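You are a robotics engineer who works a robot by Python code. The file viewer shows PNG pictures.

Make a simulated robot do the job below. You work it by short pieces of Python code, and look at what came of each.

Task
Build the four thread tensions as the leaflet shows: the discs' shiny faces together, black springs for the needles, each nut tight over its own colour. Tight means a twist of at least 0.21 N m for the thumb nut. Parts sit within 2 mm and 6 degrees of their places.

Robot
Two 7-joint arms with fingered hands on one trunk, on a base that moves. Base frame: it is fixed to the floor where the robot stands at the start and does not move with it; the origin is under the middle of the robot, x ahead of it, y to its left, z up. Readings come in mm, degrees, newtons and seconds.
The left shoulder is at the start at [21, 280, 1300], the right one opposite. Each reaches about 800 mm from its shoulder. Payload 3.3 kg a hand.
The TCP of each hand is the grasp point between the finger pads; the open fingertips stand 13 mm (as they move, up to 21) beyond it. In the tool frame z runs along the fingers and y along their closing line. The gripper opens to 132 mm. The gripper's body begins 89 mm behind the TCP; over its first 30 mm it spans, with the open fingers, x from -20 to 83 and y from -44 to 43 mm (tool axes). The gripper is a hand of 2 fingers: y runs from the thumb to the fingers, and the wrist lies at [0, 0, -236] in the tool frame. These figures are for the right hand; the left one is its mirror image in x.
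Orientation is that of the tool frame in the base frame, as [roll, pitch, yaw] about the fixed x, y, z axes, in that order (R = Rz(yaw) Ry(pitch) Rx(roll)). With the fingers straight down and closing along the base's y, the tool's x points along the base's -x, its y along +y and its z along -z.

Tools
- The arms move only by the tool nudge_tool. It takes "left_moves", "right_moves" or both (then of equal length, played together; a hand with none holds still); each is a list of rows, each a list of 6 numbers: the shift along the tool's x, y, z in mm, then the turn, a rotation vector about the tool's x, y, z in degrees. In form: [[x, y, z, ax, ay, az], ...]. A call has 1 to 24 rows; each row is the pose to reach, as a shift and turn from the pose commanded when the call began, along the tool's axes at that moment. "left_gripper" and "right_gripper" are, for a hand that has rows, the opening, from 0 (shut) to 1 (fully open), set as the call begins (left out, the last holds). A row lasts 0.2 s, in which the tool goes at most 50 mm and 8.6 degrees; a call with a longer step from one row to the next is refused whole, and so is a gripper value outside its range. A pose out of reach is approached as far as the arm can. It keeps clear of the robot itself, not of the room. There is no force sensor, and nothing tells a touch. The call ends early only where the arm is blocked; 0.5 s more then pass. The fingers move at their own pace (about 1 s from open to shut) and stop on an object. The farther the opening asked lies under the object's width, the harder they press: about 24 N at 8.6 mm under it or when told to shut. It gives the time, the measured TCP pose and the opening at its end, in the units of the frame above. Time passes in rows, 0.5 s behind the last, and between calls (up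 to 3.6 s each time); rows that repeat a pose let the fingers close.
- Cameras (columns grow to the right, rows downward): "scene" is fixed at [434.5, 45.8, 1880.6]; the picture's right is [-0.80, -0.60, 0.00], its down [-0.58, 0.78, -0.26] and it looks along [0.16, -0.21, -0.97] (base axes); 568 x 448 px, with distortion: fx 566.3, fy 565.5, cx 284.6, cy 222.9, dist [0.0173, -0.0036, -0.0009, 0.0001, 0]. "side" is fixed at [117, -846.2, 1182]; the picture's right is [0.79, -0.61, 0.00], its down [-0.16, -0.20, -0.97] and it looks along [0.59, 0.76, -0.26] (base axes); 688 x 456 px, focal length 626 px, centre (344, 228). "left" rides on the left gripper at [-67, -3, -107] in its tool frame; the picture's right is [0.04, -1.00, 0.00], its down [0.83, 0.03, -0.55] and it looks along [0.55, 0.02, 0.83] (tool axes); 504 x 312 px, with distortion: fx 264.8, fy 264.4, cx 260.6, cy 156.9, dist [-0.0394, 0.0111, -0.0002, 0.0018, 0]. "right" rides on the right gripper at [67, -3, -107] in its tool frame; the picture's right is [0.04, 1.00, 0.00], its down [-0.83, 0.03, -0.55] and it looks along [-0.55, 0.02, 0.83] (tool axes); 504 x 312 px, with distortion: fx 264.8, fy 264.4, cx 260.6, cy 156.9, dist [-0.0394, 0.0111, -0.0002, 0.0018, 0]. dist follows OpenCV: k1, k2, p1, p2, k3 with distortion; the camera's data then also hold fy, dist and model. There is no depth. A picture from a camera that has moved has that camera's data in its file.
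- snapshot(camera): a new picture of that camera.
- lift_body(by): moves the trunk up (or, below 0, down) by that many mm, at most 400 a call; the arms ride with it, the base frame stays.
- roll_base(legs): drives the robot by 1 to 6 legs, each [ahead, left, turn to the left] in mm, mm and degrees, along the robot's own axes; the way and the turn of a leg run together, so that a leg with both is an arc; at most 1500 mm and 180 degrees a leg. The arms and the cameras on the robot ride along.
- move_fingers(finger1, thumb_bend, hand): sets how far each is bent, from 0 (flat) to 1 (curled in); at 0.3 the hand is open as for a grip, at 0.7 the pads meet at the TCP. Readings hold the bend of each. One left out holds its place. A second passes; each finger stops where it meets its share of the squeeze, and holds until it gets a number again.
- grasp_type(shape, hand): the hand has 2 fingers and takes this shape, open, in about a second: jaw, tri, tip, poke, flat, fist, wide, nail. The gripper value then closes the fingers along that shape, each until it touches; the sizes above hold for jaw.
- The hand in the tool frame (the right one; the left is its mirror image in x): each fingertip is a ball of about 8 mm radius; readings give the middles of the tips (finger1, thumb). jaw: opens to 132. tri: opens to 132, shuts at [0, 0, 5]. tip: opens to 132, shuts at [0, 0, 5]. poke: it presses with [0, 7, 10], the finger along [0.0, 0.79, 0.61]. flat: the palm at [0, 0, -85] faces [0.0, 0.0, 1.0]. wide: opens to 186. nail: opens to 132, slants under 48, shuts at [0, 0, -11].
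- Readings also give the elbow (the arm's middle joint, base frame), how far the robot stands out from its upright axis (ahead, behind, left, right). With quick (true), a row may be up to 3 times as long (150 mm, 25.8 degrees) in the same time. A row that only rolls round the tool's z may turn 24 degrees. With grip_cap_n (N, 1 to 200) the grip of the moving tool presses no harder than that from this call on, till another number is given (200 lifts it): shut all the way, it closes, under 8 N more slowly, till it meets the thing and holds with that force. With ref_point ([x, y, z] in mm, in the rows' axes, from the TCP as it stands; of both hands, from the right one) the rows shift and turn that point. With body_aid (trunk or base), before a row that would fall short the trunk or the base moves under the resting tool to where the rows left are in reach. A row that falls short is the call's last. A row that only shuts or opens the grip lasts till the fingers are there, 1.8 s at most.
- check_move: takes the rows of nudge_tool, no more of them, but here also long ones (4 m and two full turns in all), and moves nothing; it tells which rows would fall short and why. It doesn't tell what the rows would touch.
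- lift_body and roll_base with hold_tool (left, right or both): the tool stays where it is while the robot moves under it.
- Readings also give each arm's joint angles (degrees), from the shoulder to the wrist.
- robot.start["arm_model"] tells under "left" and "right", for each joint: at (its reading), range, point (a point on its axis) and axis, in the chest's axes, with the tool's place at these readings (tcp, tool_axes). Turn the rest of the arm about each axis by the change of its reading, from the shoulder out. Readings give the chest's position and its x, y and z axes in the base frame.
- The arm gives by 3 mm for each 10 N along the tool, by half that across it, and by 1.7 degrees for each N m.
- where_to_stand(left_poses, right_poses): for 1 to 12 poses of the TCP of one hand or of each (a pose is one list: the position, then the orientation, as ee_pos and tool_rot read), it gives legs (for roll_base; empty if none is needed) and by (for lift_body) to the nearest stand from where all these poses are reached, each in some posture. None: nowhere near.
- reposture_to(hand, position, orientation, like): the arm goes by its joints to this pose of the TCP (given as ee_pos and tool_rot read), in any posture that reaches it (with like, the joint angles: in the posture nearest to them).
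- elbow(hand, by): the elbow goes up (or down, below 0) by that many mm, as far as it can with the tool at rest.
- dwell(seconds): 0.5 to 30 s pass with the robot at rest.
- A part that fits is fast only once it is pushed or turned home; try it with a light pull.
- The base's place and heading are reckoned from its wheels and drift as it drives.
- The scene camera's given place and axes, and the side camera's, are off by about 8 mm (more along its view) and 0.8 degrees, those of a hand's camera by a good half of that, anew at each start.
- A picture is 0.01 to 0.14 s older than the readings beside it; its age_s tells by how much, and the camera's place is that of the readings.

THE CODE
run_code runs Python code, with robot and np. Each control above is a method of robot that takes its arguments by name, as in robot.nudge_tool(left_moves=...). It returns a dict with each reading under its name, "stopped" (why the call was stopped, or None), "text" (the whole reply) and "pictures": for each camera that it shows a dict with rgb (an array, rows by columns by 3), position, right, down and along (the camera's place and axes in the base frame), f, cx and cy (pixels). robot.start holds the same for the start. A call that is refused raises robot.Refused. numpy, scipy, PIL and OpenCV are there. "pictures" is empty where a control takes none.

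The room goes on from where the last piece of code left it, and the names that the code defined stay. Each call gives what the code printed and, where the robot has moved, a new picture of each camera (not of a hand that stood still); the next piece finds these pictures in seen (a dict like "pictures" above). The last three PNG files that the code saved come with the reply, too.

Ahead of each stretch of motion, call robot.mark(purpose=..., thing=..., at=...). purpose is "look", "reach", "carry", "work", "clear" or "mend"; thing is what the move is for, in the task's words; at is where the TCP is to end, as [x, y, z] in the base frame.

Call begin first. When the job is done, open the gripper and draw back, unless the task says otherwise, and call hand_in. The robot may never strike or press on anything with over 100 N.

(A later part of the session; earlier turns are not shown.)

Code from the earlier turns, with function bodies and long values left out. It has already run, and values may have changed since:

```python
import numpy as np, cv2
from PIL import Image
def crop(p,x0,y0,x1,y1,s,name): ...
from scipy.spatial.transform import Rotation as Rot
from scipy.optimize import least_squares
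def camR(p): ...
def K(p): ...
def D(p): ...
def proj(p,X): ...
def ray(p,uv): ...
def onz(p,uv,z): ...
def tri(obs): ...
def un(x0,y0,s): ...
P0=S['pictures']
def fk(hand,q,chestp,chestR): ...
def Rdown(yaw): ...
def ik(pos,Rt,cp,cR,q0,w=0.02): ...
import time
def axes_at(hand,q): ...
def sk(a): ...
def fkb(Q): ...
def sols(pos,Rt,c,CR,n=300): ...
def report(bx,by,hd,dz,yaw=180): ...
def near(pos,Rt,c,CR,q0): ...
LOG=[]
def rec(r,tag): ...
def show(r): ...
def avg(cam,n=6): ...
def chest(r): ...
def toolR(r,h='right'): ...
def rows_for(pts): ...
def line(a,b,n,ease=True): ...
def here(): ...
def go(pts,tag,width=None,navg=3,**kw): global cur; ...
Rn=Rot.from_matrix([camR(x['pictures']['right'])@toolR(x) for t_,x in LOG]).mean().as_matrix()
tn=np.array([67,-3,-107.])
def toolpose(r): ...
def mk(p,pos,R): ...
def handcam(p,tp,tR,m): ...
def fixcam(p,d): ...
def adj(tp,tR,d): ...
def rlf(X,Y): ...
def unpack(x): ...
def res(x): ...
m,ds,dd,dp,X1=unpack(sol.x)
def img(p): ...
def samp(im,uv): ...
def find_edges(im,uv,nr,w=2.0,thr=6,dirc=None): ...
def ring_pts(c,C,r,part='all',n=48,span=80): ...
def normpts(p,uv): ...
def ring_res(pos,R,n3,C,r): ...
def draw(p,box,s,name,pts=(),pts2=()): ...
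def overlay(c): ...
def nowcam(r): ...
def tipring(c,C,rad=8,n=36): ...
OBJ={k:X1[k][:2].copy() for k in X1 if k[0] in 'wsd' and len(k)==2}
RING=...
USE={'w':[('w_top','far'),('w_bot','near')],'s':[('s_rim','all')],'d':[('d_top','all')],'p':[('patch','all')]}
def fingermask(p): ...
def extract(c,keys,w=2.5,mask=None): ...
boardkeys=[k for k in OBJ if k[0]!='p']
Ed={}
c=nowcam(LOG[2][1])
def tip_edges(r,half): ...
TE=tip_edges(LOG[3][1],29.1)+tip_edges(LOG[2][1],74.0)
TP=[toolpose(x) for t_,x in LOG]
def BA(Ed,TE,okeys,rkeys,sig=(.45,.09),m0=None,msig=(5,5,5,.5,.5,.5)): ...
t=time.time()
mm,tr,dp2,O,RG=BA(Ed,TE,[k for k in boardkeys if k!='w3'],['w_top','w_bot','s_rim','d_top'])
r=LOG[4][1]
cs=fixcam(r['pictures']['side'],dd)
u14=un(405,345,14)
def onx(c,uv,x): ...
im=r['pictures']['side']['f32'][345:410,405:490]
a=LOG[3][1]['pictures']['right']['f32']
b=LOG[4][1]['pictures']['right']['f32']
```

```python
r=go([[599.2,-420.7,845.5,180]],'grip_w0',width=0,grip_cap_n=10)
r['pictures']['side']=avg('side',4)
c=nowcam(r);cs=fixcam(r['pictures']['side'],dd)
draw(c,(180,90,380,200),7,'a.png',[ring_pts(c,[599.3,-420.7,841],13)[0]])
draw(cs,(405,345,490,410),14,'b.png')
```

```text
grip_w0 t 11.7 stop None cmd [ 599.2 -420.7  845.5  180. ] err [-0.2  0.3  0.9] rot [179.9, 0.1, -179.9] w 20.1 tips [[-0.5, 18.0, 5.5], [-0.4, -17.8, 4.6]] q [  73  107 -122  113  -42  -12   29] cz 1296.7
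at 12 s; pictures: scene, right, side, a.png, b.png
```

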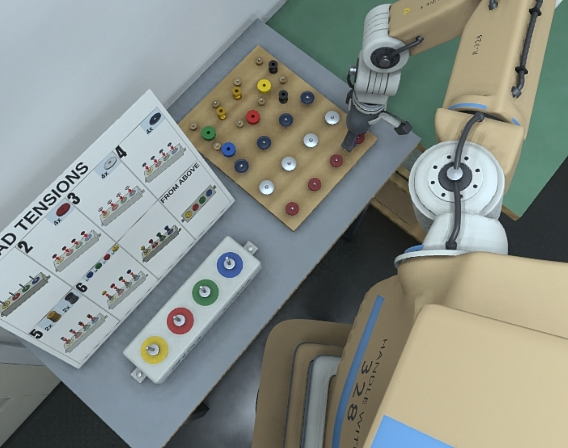

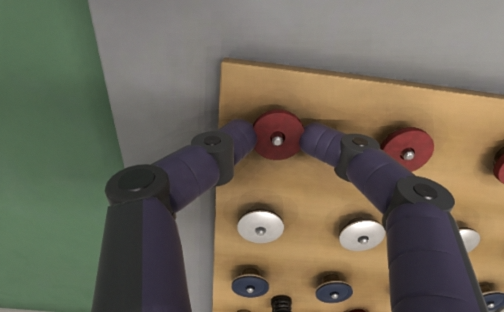

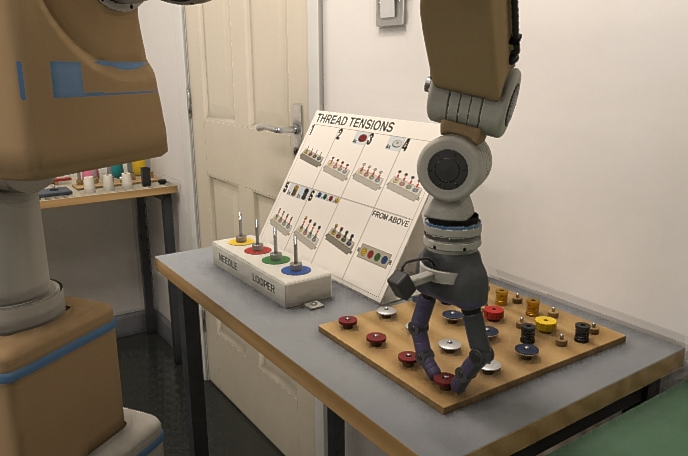

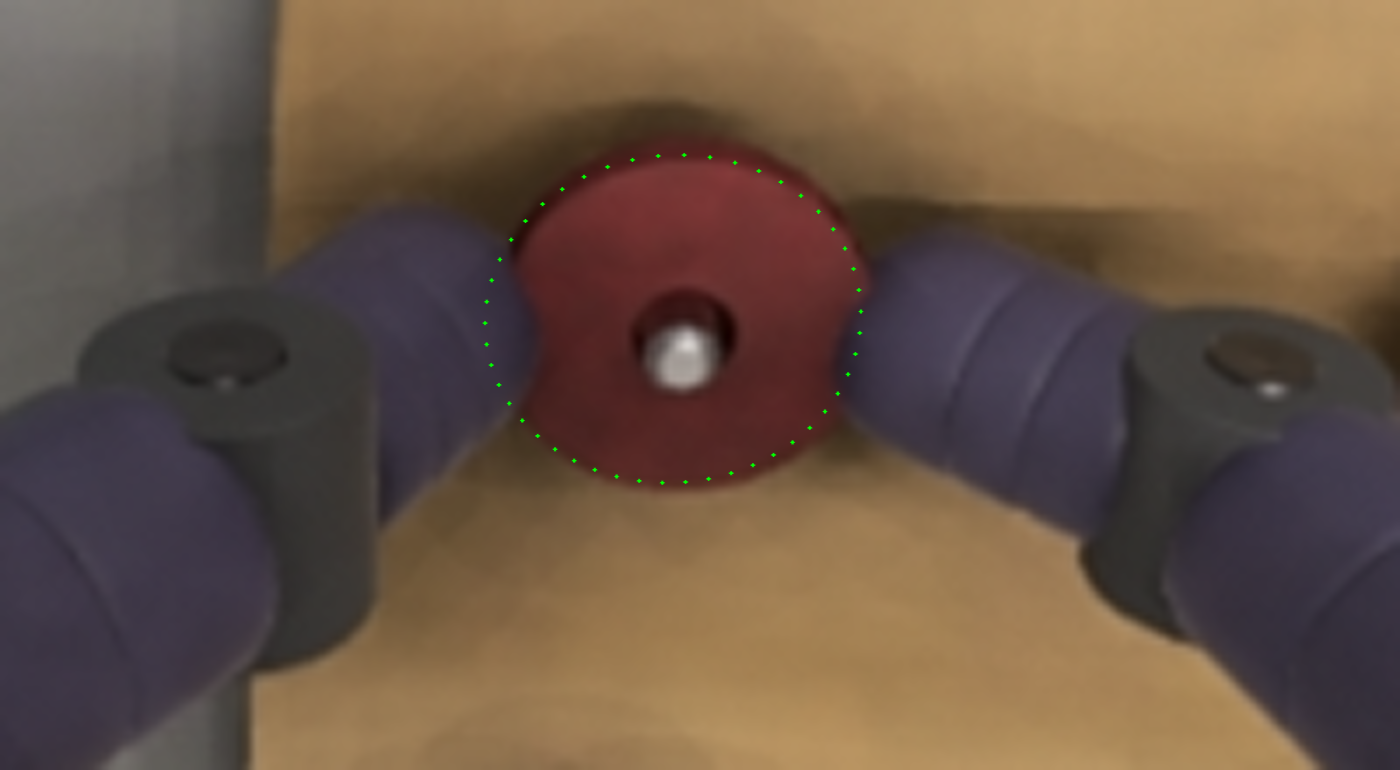

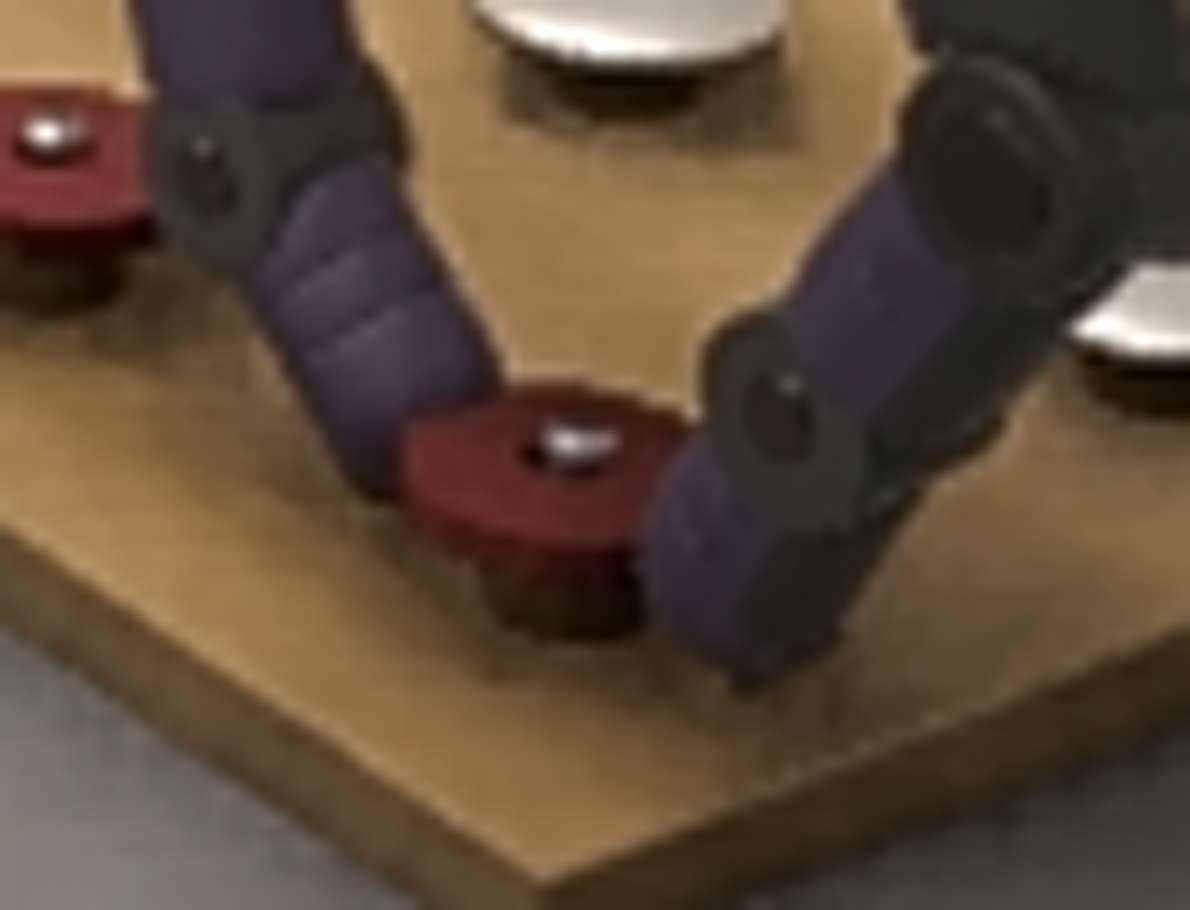

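```python
robot.mark(purpose='carry',thing='red washer to the yellow post',at=[648.7,135,936])
r=go([[598.8,-420.6,849,180],[598.8,-420.6,856,180],[598.8,-420.6,866,180]],'lift_w0')
r['pictures']['side']=avg('side',4)
c=nowcam(r);cs=fixcam(r['pictures']['side'],dd)
draw(c,(180,90,380,200),7,'a.png')
draw(cs,(405,335,490,400),14,'b.png')
```

```text
lift_w0 t 12.7 stop None cmd [ 598.8 -420.6  866.   180. ] err [0.1 0.5 0.5] rot [179.9, 0.1, -179.9] w 20.3 tips [[-0.4, 16.7, 4.8], [-0.4, -17.8, 4.6]] q [  72  110 -116  117  -48  -12   30] cz 1296.7
at 13 s; pictures: scene, right, side, a.png, b.png
```

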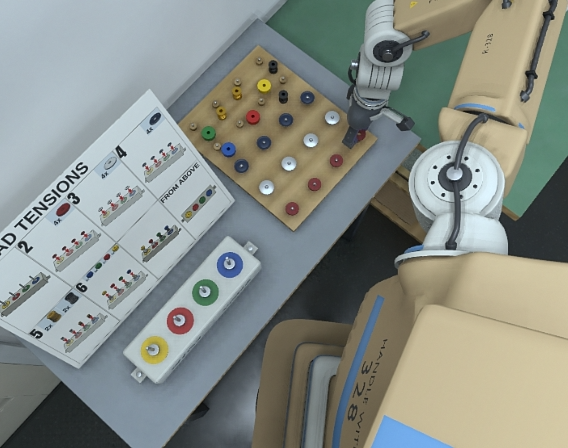

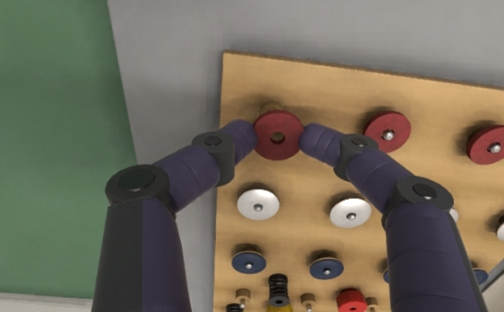

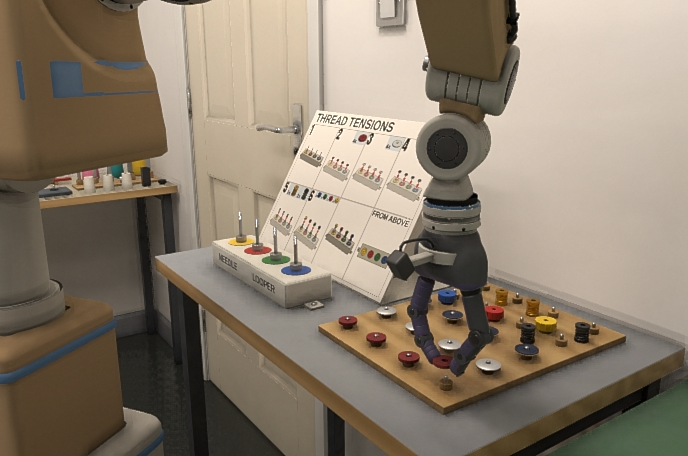

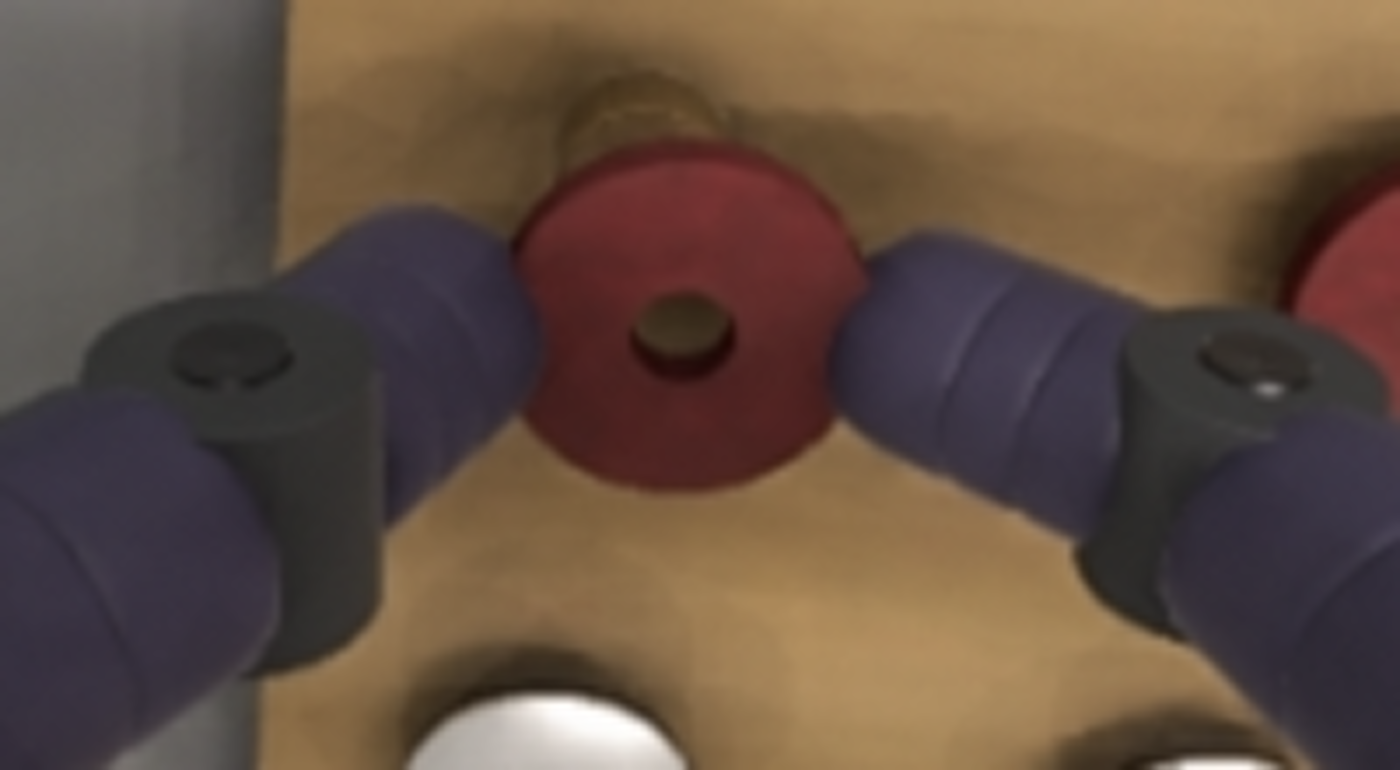

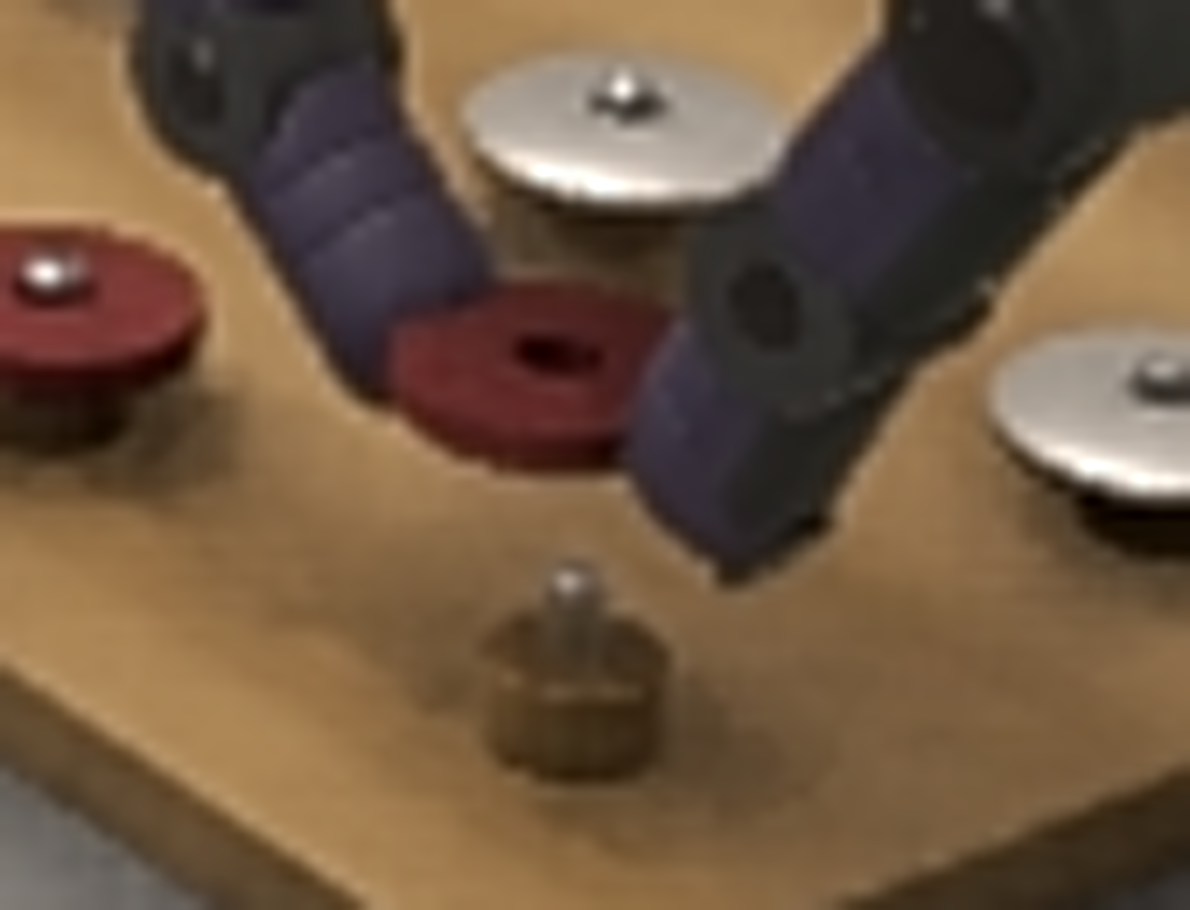

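```python
def path(wps,vmax=44,v0=10,v1=6,acc=14,rad=40,dyaw=8.3):
    W=[here()]+[np.array(w,float) for w in wps]
    P=[W[0]]
    for i in range(1,len(W)-1):
        a,b,c_=W[i-1],W[i],W[i+1];la=np.linalg.norm((a-b)[:3]);lc=np.linalg.norm((c_-b)[:3])
        A=b+(a-b)*min(rad/la,0.5);C=b+(c_-b)*min(rad/lc,0.5)
        P+=[(1-t)**2*A+2*t*(1-t)*b+t*t*C for t in np.linspace(0,1,15)]
    P.append(W[-1]);P=np.array(P)
    dl=np.maximum(np.linalg.norm(np.diff(P[:,:3],axis=0),axis=1),np.abs(np.diff(P[:,3]))*vmax/dyaw)
    s=np.r_[0,np.cumsum(dl+1e-9)];Lt=s[-1]
    for n in range(1,25):
        st=np.array([min(vmax,v0+acc*i,v1+acc*(n-1-i)) for i in range(n)],float)
        if st.sum()>=Lt: break
    else: raise ValueError('too long')
    ss=np.cumsum(st)*Lt/st.sum()
    return [np.array([np.interp(x,s,P[:,j]) for j in range(4)]) for x in ss]
pts=path([[604,-380,905,180],[622,-150,950,180],[645,110,955,180],[648.2,134.8,945,180]])
print(np.array(pts))
ck=robot.check_move(right_moves=rows_for(pts))['text'];print(ck)
if ck.startswith('every'):
    r=go(pts,'hov_pY')
    r['pictures']['side']=avg('side',6)
    crop(r['pictures']['right'],0,0,504,312,3,'a.png')
    crop(r['pictures']['side'],205,170,325,290,9,'b.png')
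```

```text
[[ 599.66 -413.87  872.46  180.  ]
 [ 601.73 -397.66  887.9   180.  ]
 [ 604.88 -367.06  905.43  180.  ]
 [ 608.13 -327.25  915.32  180.  ]
 [ 611.28 -286.92  923.21  180.  ]
 [ 614.44 -246.59  931.1   180.  ]
 [ 617.6  -206.25  938.99  180.  ]
 [ 620.8  -165.82  946.28  180.  ]
 [ 624.23 -124.95  950.23  180.  ]
 [ 627.85  -83.91  951.27  180.  ]
 [ 631.48  -42.86  952.06  180.  ]
 [ 635.11   -1.82  952.85  180.  ]
 [ 638.74   39.23  953.64  180.  ]
 [ 642.38   80.28  954.33  180.  ]
 [ 645.41  111.91  952.56  180.  ]
 [ 647.53  129.62  947.09  180.  ]
 [ 648.2   134.8   945.    180.  ]]
every row is in reach
right fingertips at the last pose, as now bent (base frame): [[648.0, 152.0, 940.0], [648.0, 117.0, 941.0]]
hov_pY t 17.3 stop None cmd [648.2 134.8 945.  180. ] err [1.  0.8 1. ] rot [179.9, 0.1, -179.9] w 20.2 tips [[-0.4, 16.7, 4.8], [-0.4, -17.8, 4.6]] q [  96    1 -112   76  -70   10  106] cz 1295.7
at 17 s; pictures: scene, right, side, a.png, b.png
```

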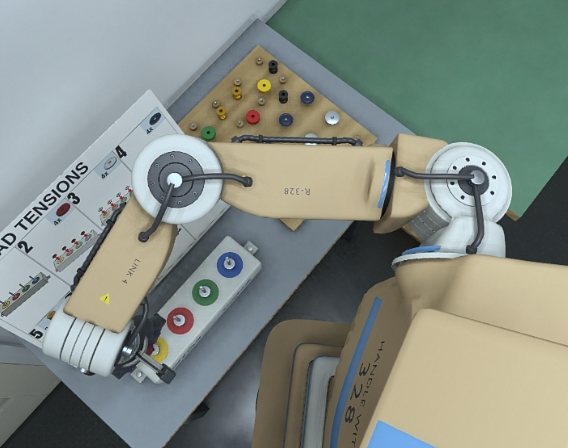

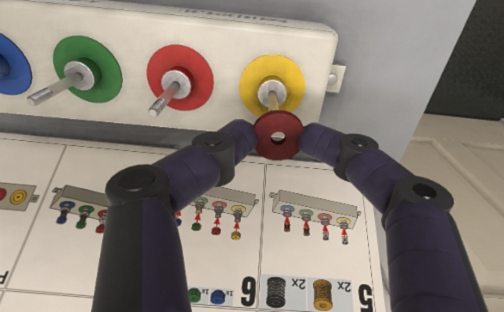

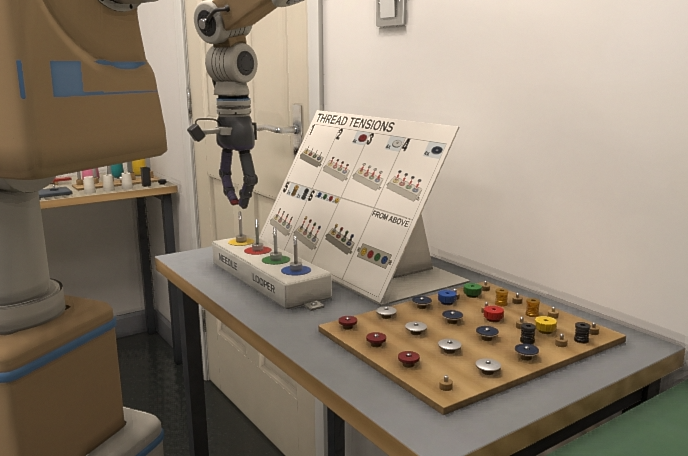

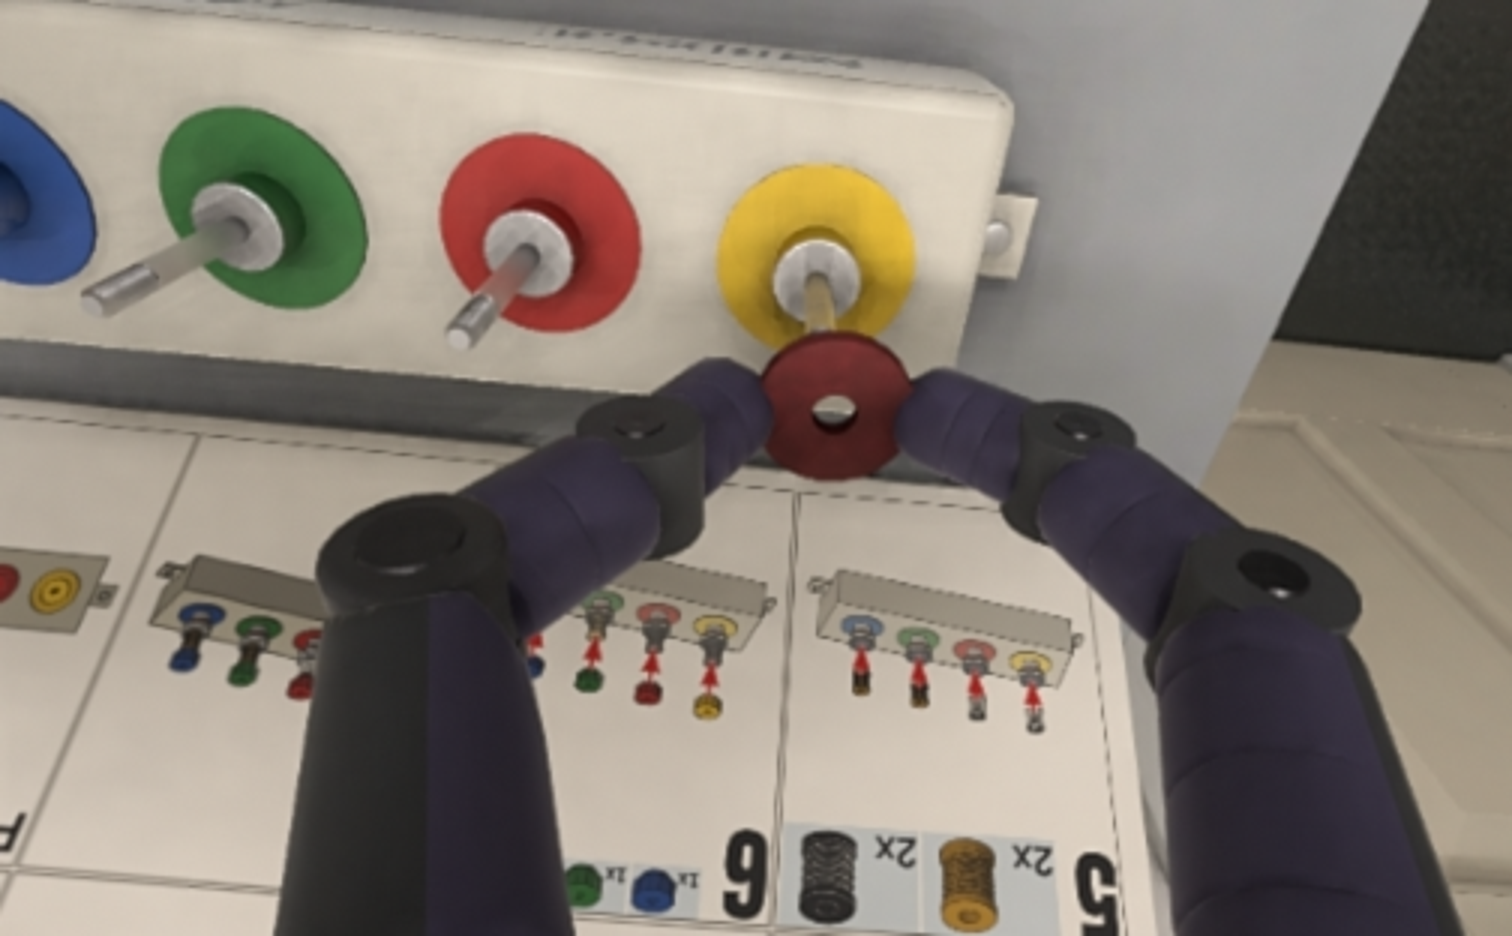

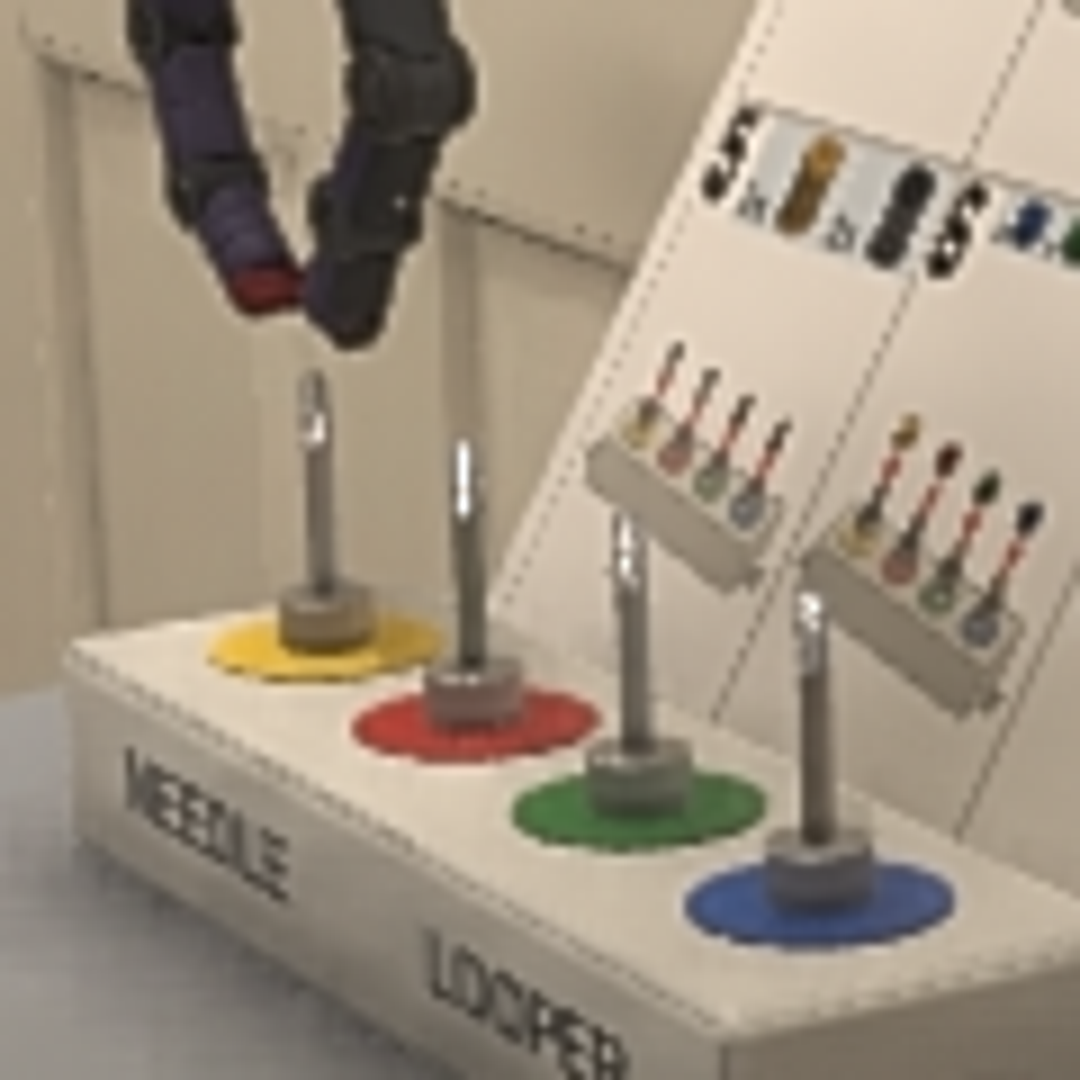

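```python
r=LOG[-1][1];print([t_ for t_,x in LOG])
r['pictures']['right']=avg('right',8);r['pictures']['side']=avg('side',12)
c=nowcam(r)
RING['patch']=[865.5,21.];RING['collar']=[875.,9.]
ov=lambda c:[ring_pts(c,np.r_[OBJ['p'+k],RING[rn][0]],RING[rn][1])[0] for k in 'BGRY' for rn in ('patch','collar')]+[ring_pts(c,np.r_[OBJ['p'+k],923],2.5,n=12)[0] for k in 'BGRY']
draw(c,(10,20,220,130),7,'a.png',ov(c))
draw(c,(220,40,340,170),9,'b.png',ov(c))
cs=fixcam(r['pictures']['side'],dd);draw(cs,(220,195,320,285),12,'c.png',ov(cs))
```

```text
['start', 'roll', 'rep', 'hov_w0', 'at_w0', 'grip_w0', 'lift_w0', 'hov_pY']
at 17 s; pictures: a.png, b.png, c.png
```

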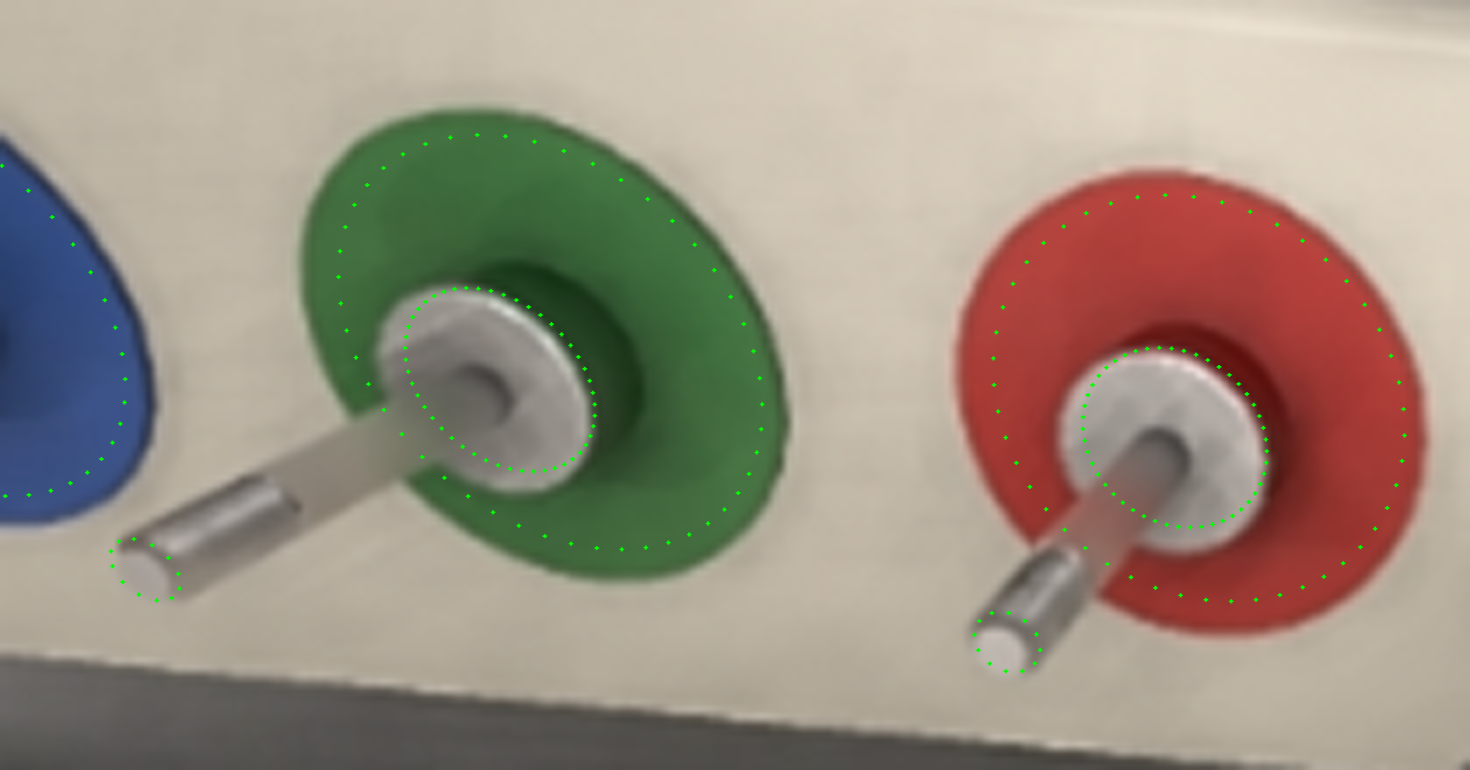

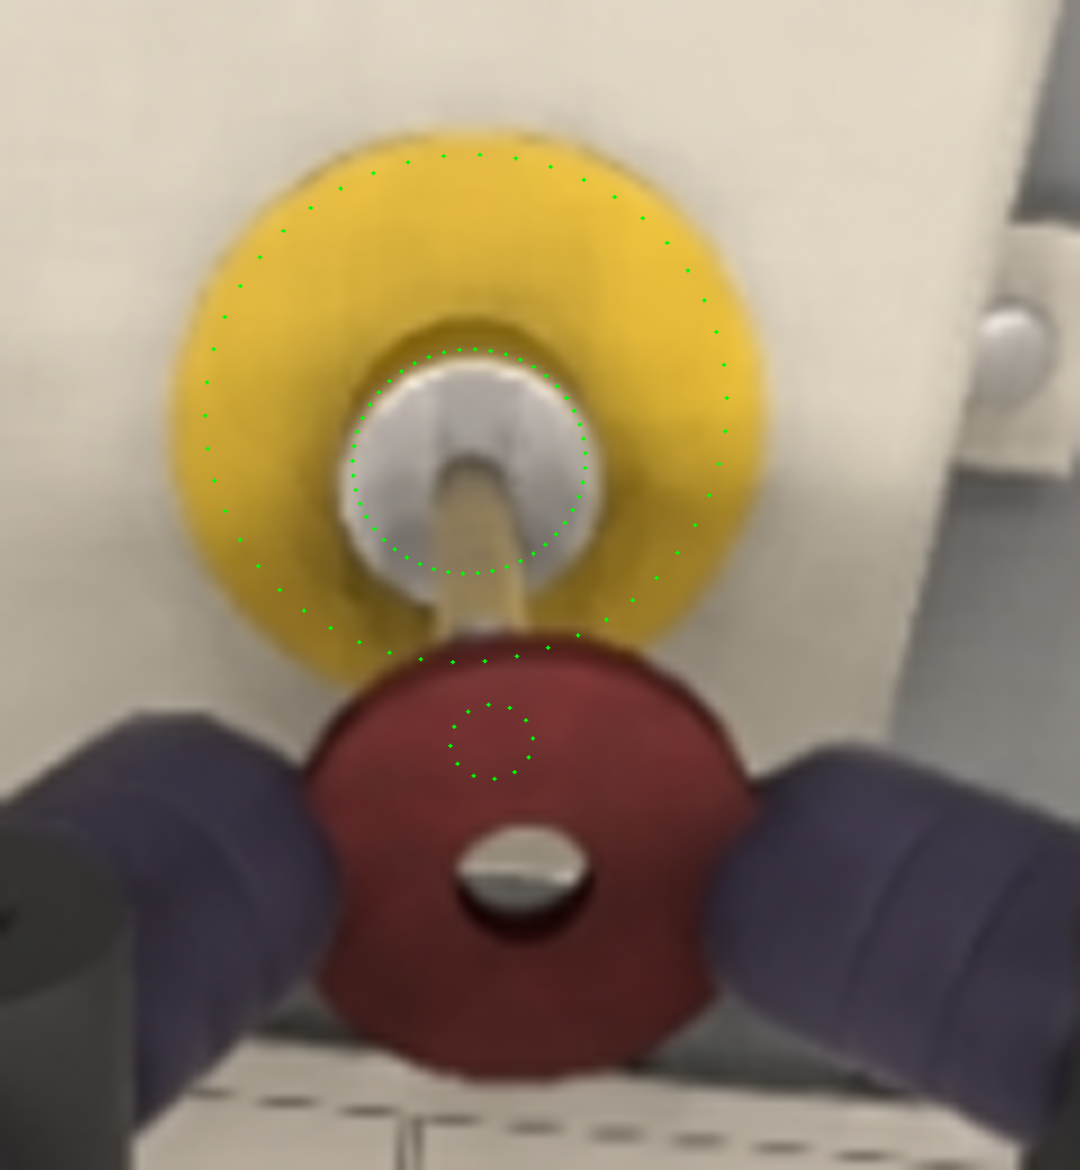

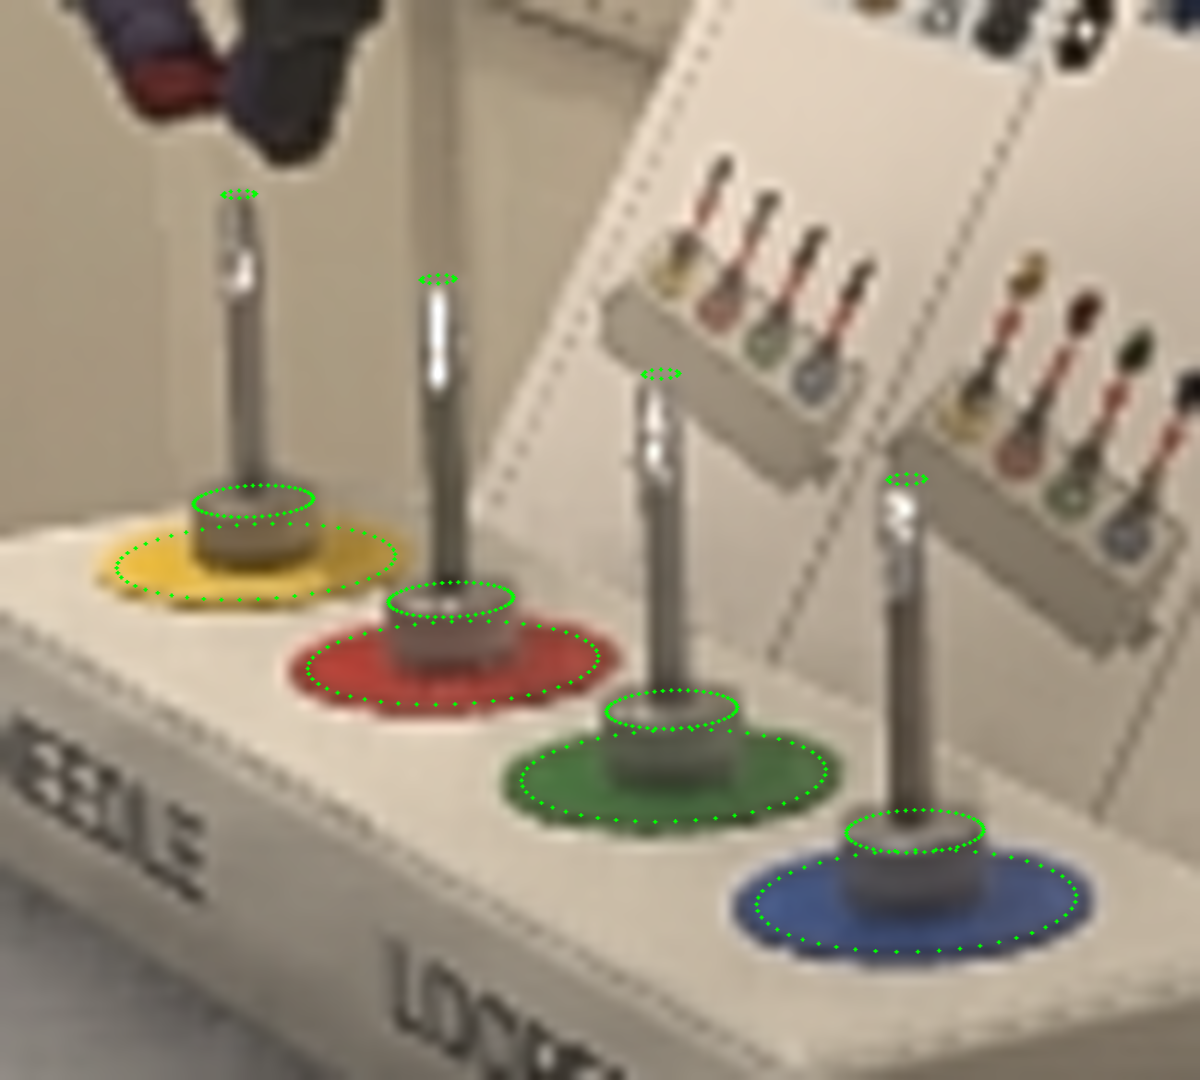

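```python
RING={'w_top':[841.,13.],'w_bot':[838.,13.],'s_rim':[839.3,14.7],'d_top':[841.,14.5],'patch':[865.5,24.],'collar':[875.8,10.]}
USE={'w':[('w_top','far'),('w_bot','near')],'s':[('s_rim','all')],'d':[('d_top','all')],'p':[('patch','all'),('collar','all')]}
def extract(c,keys,w=2.5,mask=None,rings=None):
    im=img(c);E=[]
    for k in keys:
        for rn,part in USE[k[0]]:
            if rings and rn not in rings: continue
            z,rad=RING[rn];C=np.r_[OBJ[k],z]
            xc=camR(c)@(C-c['position'])
            if xc[2]<40 or abs(xc[0]/xc[2])>1.2 or abs(xc[1]/xc[2])>0.8: continue
            uv,nr,sc=ring_pts(c,C,rad,part,n=32)
            dirc={'s_rim':(-1,-1,-1.5),'d_top':(1,.7,0),'w_top':(0,1,.2),'w_bot':(0,1,.2),'patch':{'B':(1,1,.3),'G':(1,.7,1),'R':(0,1,1),'Y':(0,0.2,1)}.get(k[1]),'collar':{'B':(-1,-1,0),'G':(-1,-.5,-1),'R':(0,-1,-1),'Y':(0,0,-1)}.get(k[1])}[rn]
            e,ok=find_edges(im,uv,nr,w,thr=5,dirc=dirc)
            if k[0]=='p':   # leave out what the post hides
                a,b=proj(c,[np.r_[OBJ[k],876],np.r_[OBJ[k],924]]);t=np.clip((e-a)@(b-a)/((b-a)@(b-a)),0,1)
                ok&=np.linalg.norm(e-a-t[:,None]*(b-a),axis=1)>4.2*c['f']/xc[2]+1.5
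                if rn=='patch':
                    q=onz(c,e,RING['collar'][0]);ok&=np.linalg.norm(q[:,:2]-OBJ[k],axis=1)>13
            if mask is not None:
                ii=np.clip(np.round(e).astype(int),0,[mask.shape[1]-1,mask.shape[0]-1]);ok&=~mask[ii[:,1],ii[:,0]]
            if ok.sum()>=4: E.append((k,rn,normpts(c,e[ok]),sc[ok],e[ok]))
    return E
def handmask(c,r,rad=16):
    mk_=fingermask(c).astype(np.uint8)
    if rad:
        tp,tR=toolpose(r);u=ring_pts(c,tp+tR@np.array([0.5,0,5]),rad)[0];cv2.fillPoly(mk_,[np.round(u).astype(np.int32)],1)
    return mk_>0
posts=['pB','pG','pR','pY']
TP=[toolpose(x) for t_,x in LOG]
Ed={}
c=handcam(LOG[0][1]['pictures']['right'],*adj(*TP[0],dp[0]),m);Ed[0]=extract(c,boardkeys,1.5,fingermask(c),rings=['w_top','w_bot','s_rim','d_top'])
for i in (1,2,3,4,6,7):
    x=LOG[i][1];c=nowcam(x)
    keys=posts if i in (1,7) else [k for k in boardkeys if not(i>=6 and k=='w0')]
    Ed[i]=extract(c,keys,3.0 if i!=1 else 2.0,handmask(c,x,16 if i>=6 else 0))
csd=fixcam(LOG[7][1]['pictures']['side'],dd);csc=fixcam(LOG[2][1]['pictures']['scene'],ds)
Eside=extract(csd,posts+[k for k in boardkeys if k!='w0'],1.5,rings=['patch','w_top','d_top'])
csc0=fixcam(P0['scene'],ds)
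Escene=extract(csc0,posts+boardkeys,1.5,rings=['patch','collar','w_top','w_bot','s_rim','d_top'])
c=nowcam(LOG[7][1]);draw(c,(0,0,350,180),4,'a.png',[e[4] for e in Ed[7]])
draw(csd,(215,220,560,400),4,'b.png',[e[4] for e in Eside]);draw(csc0,(130,80,380,380),4,'c.png',[e[4] for e in Escene])
```

```text
at 17 s; pictures: a.png, b.png, c.png
```

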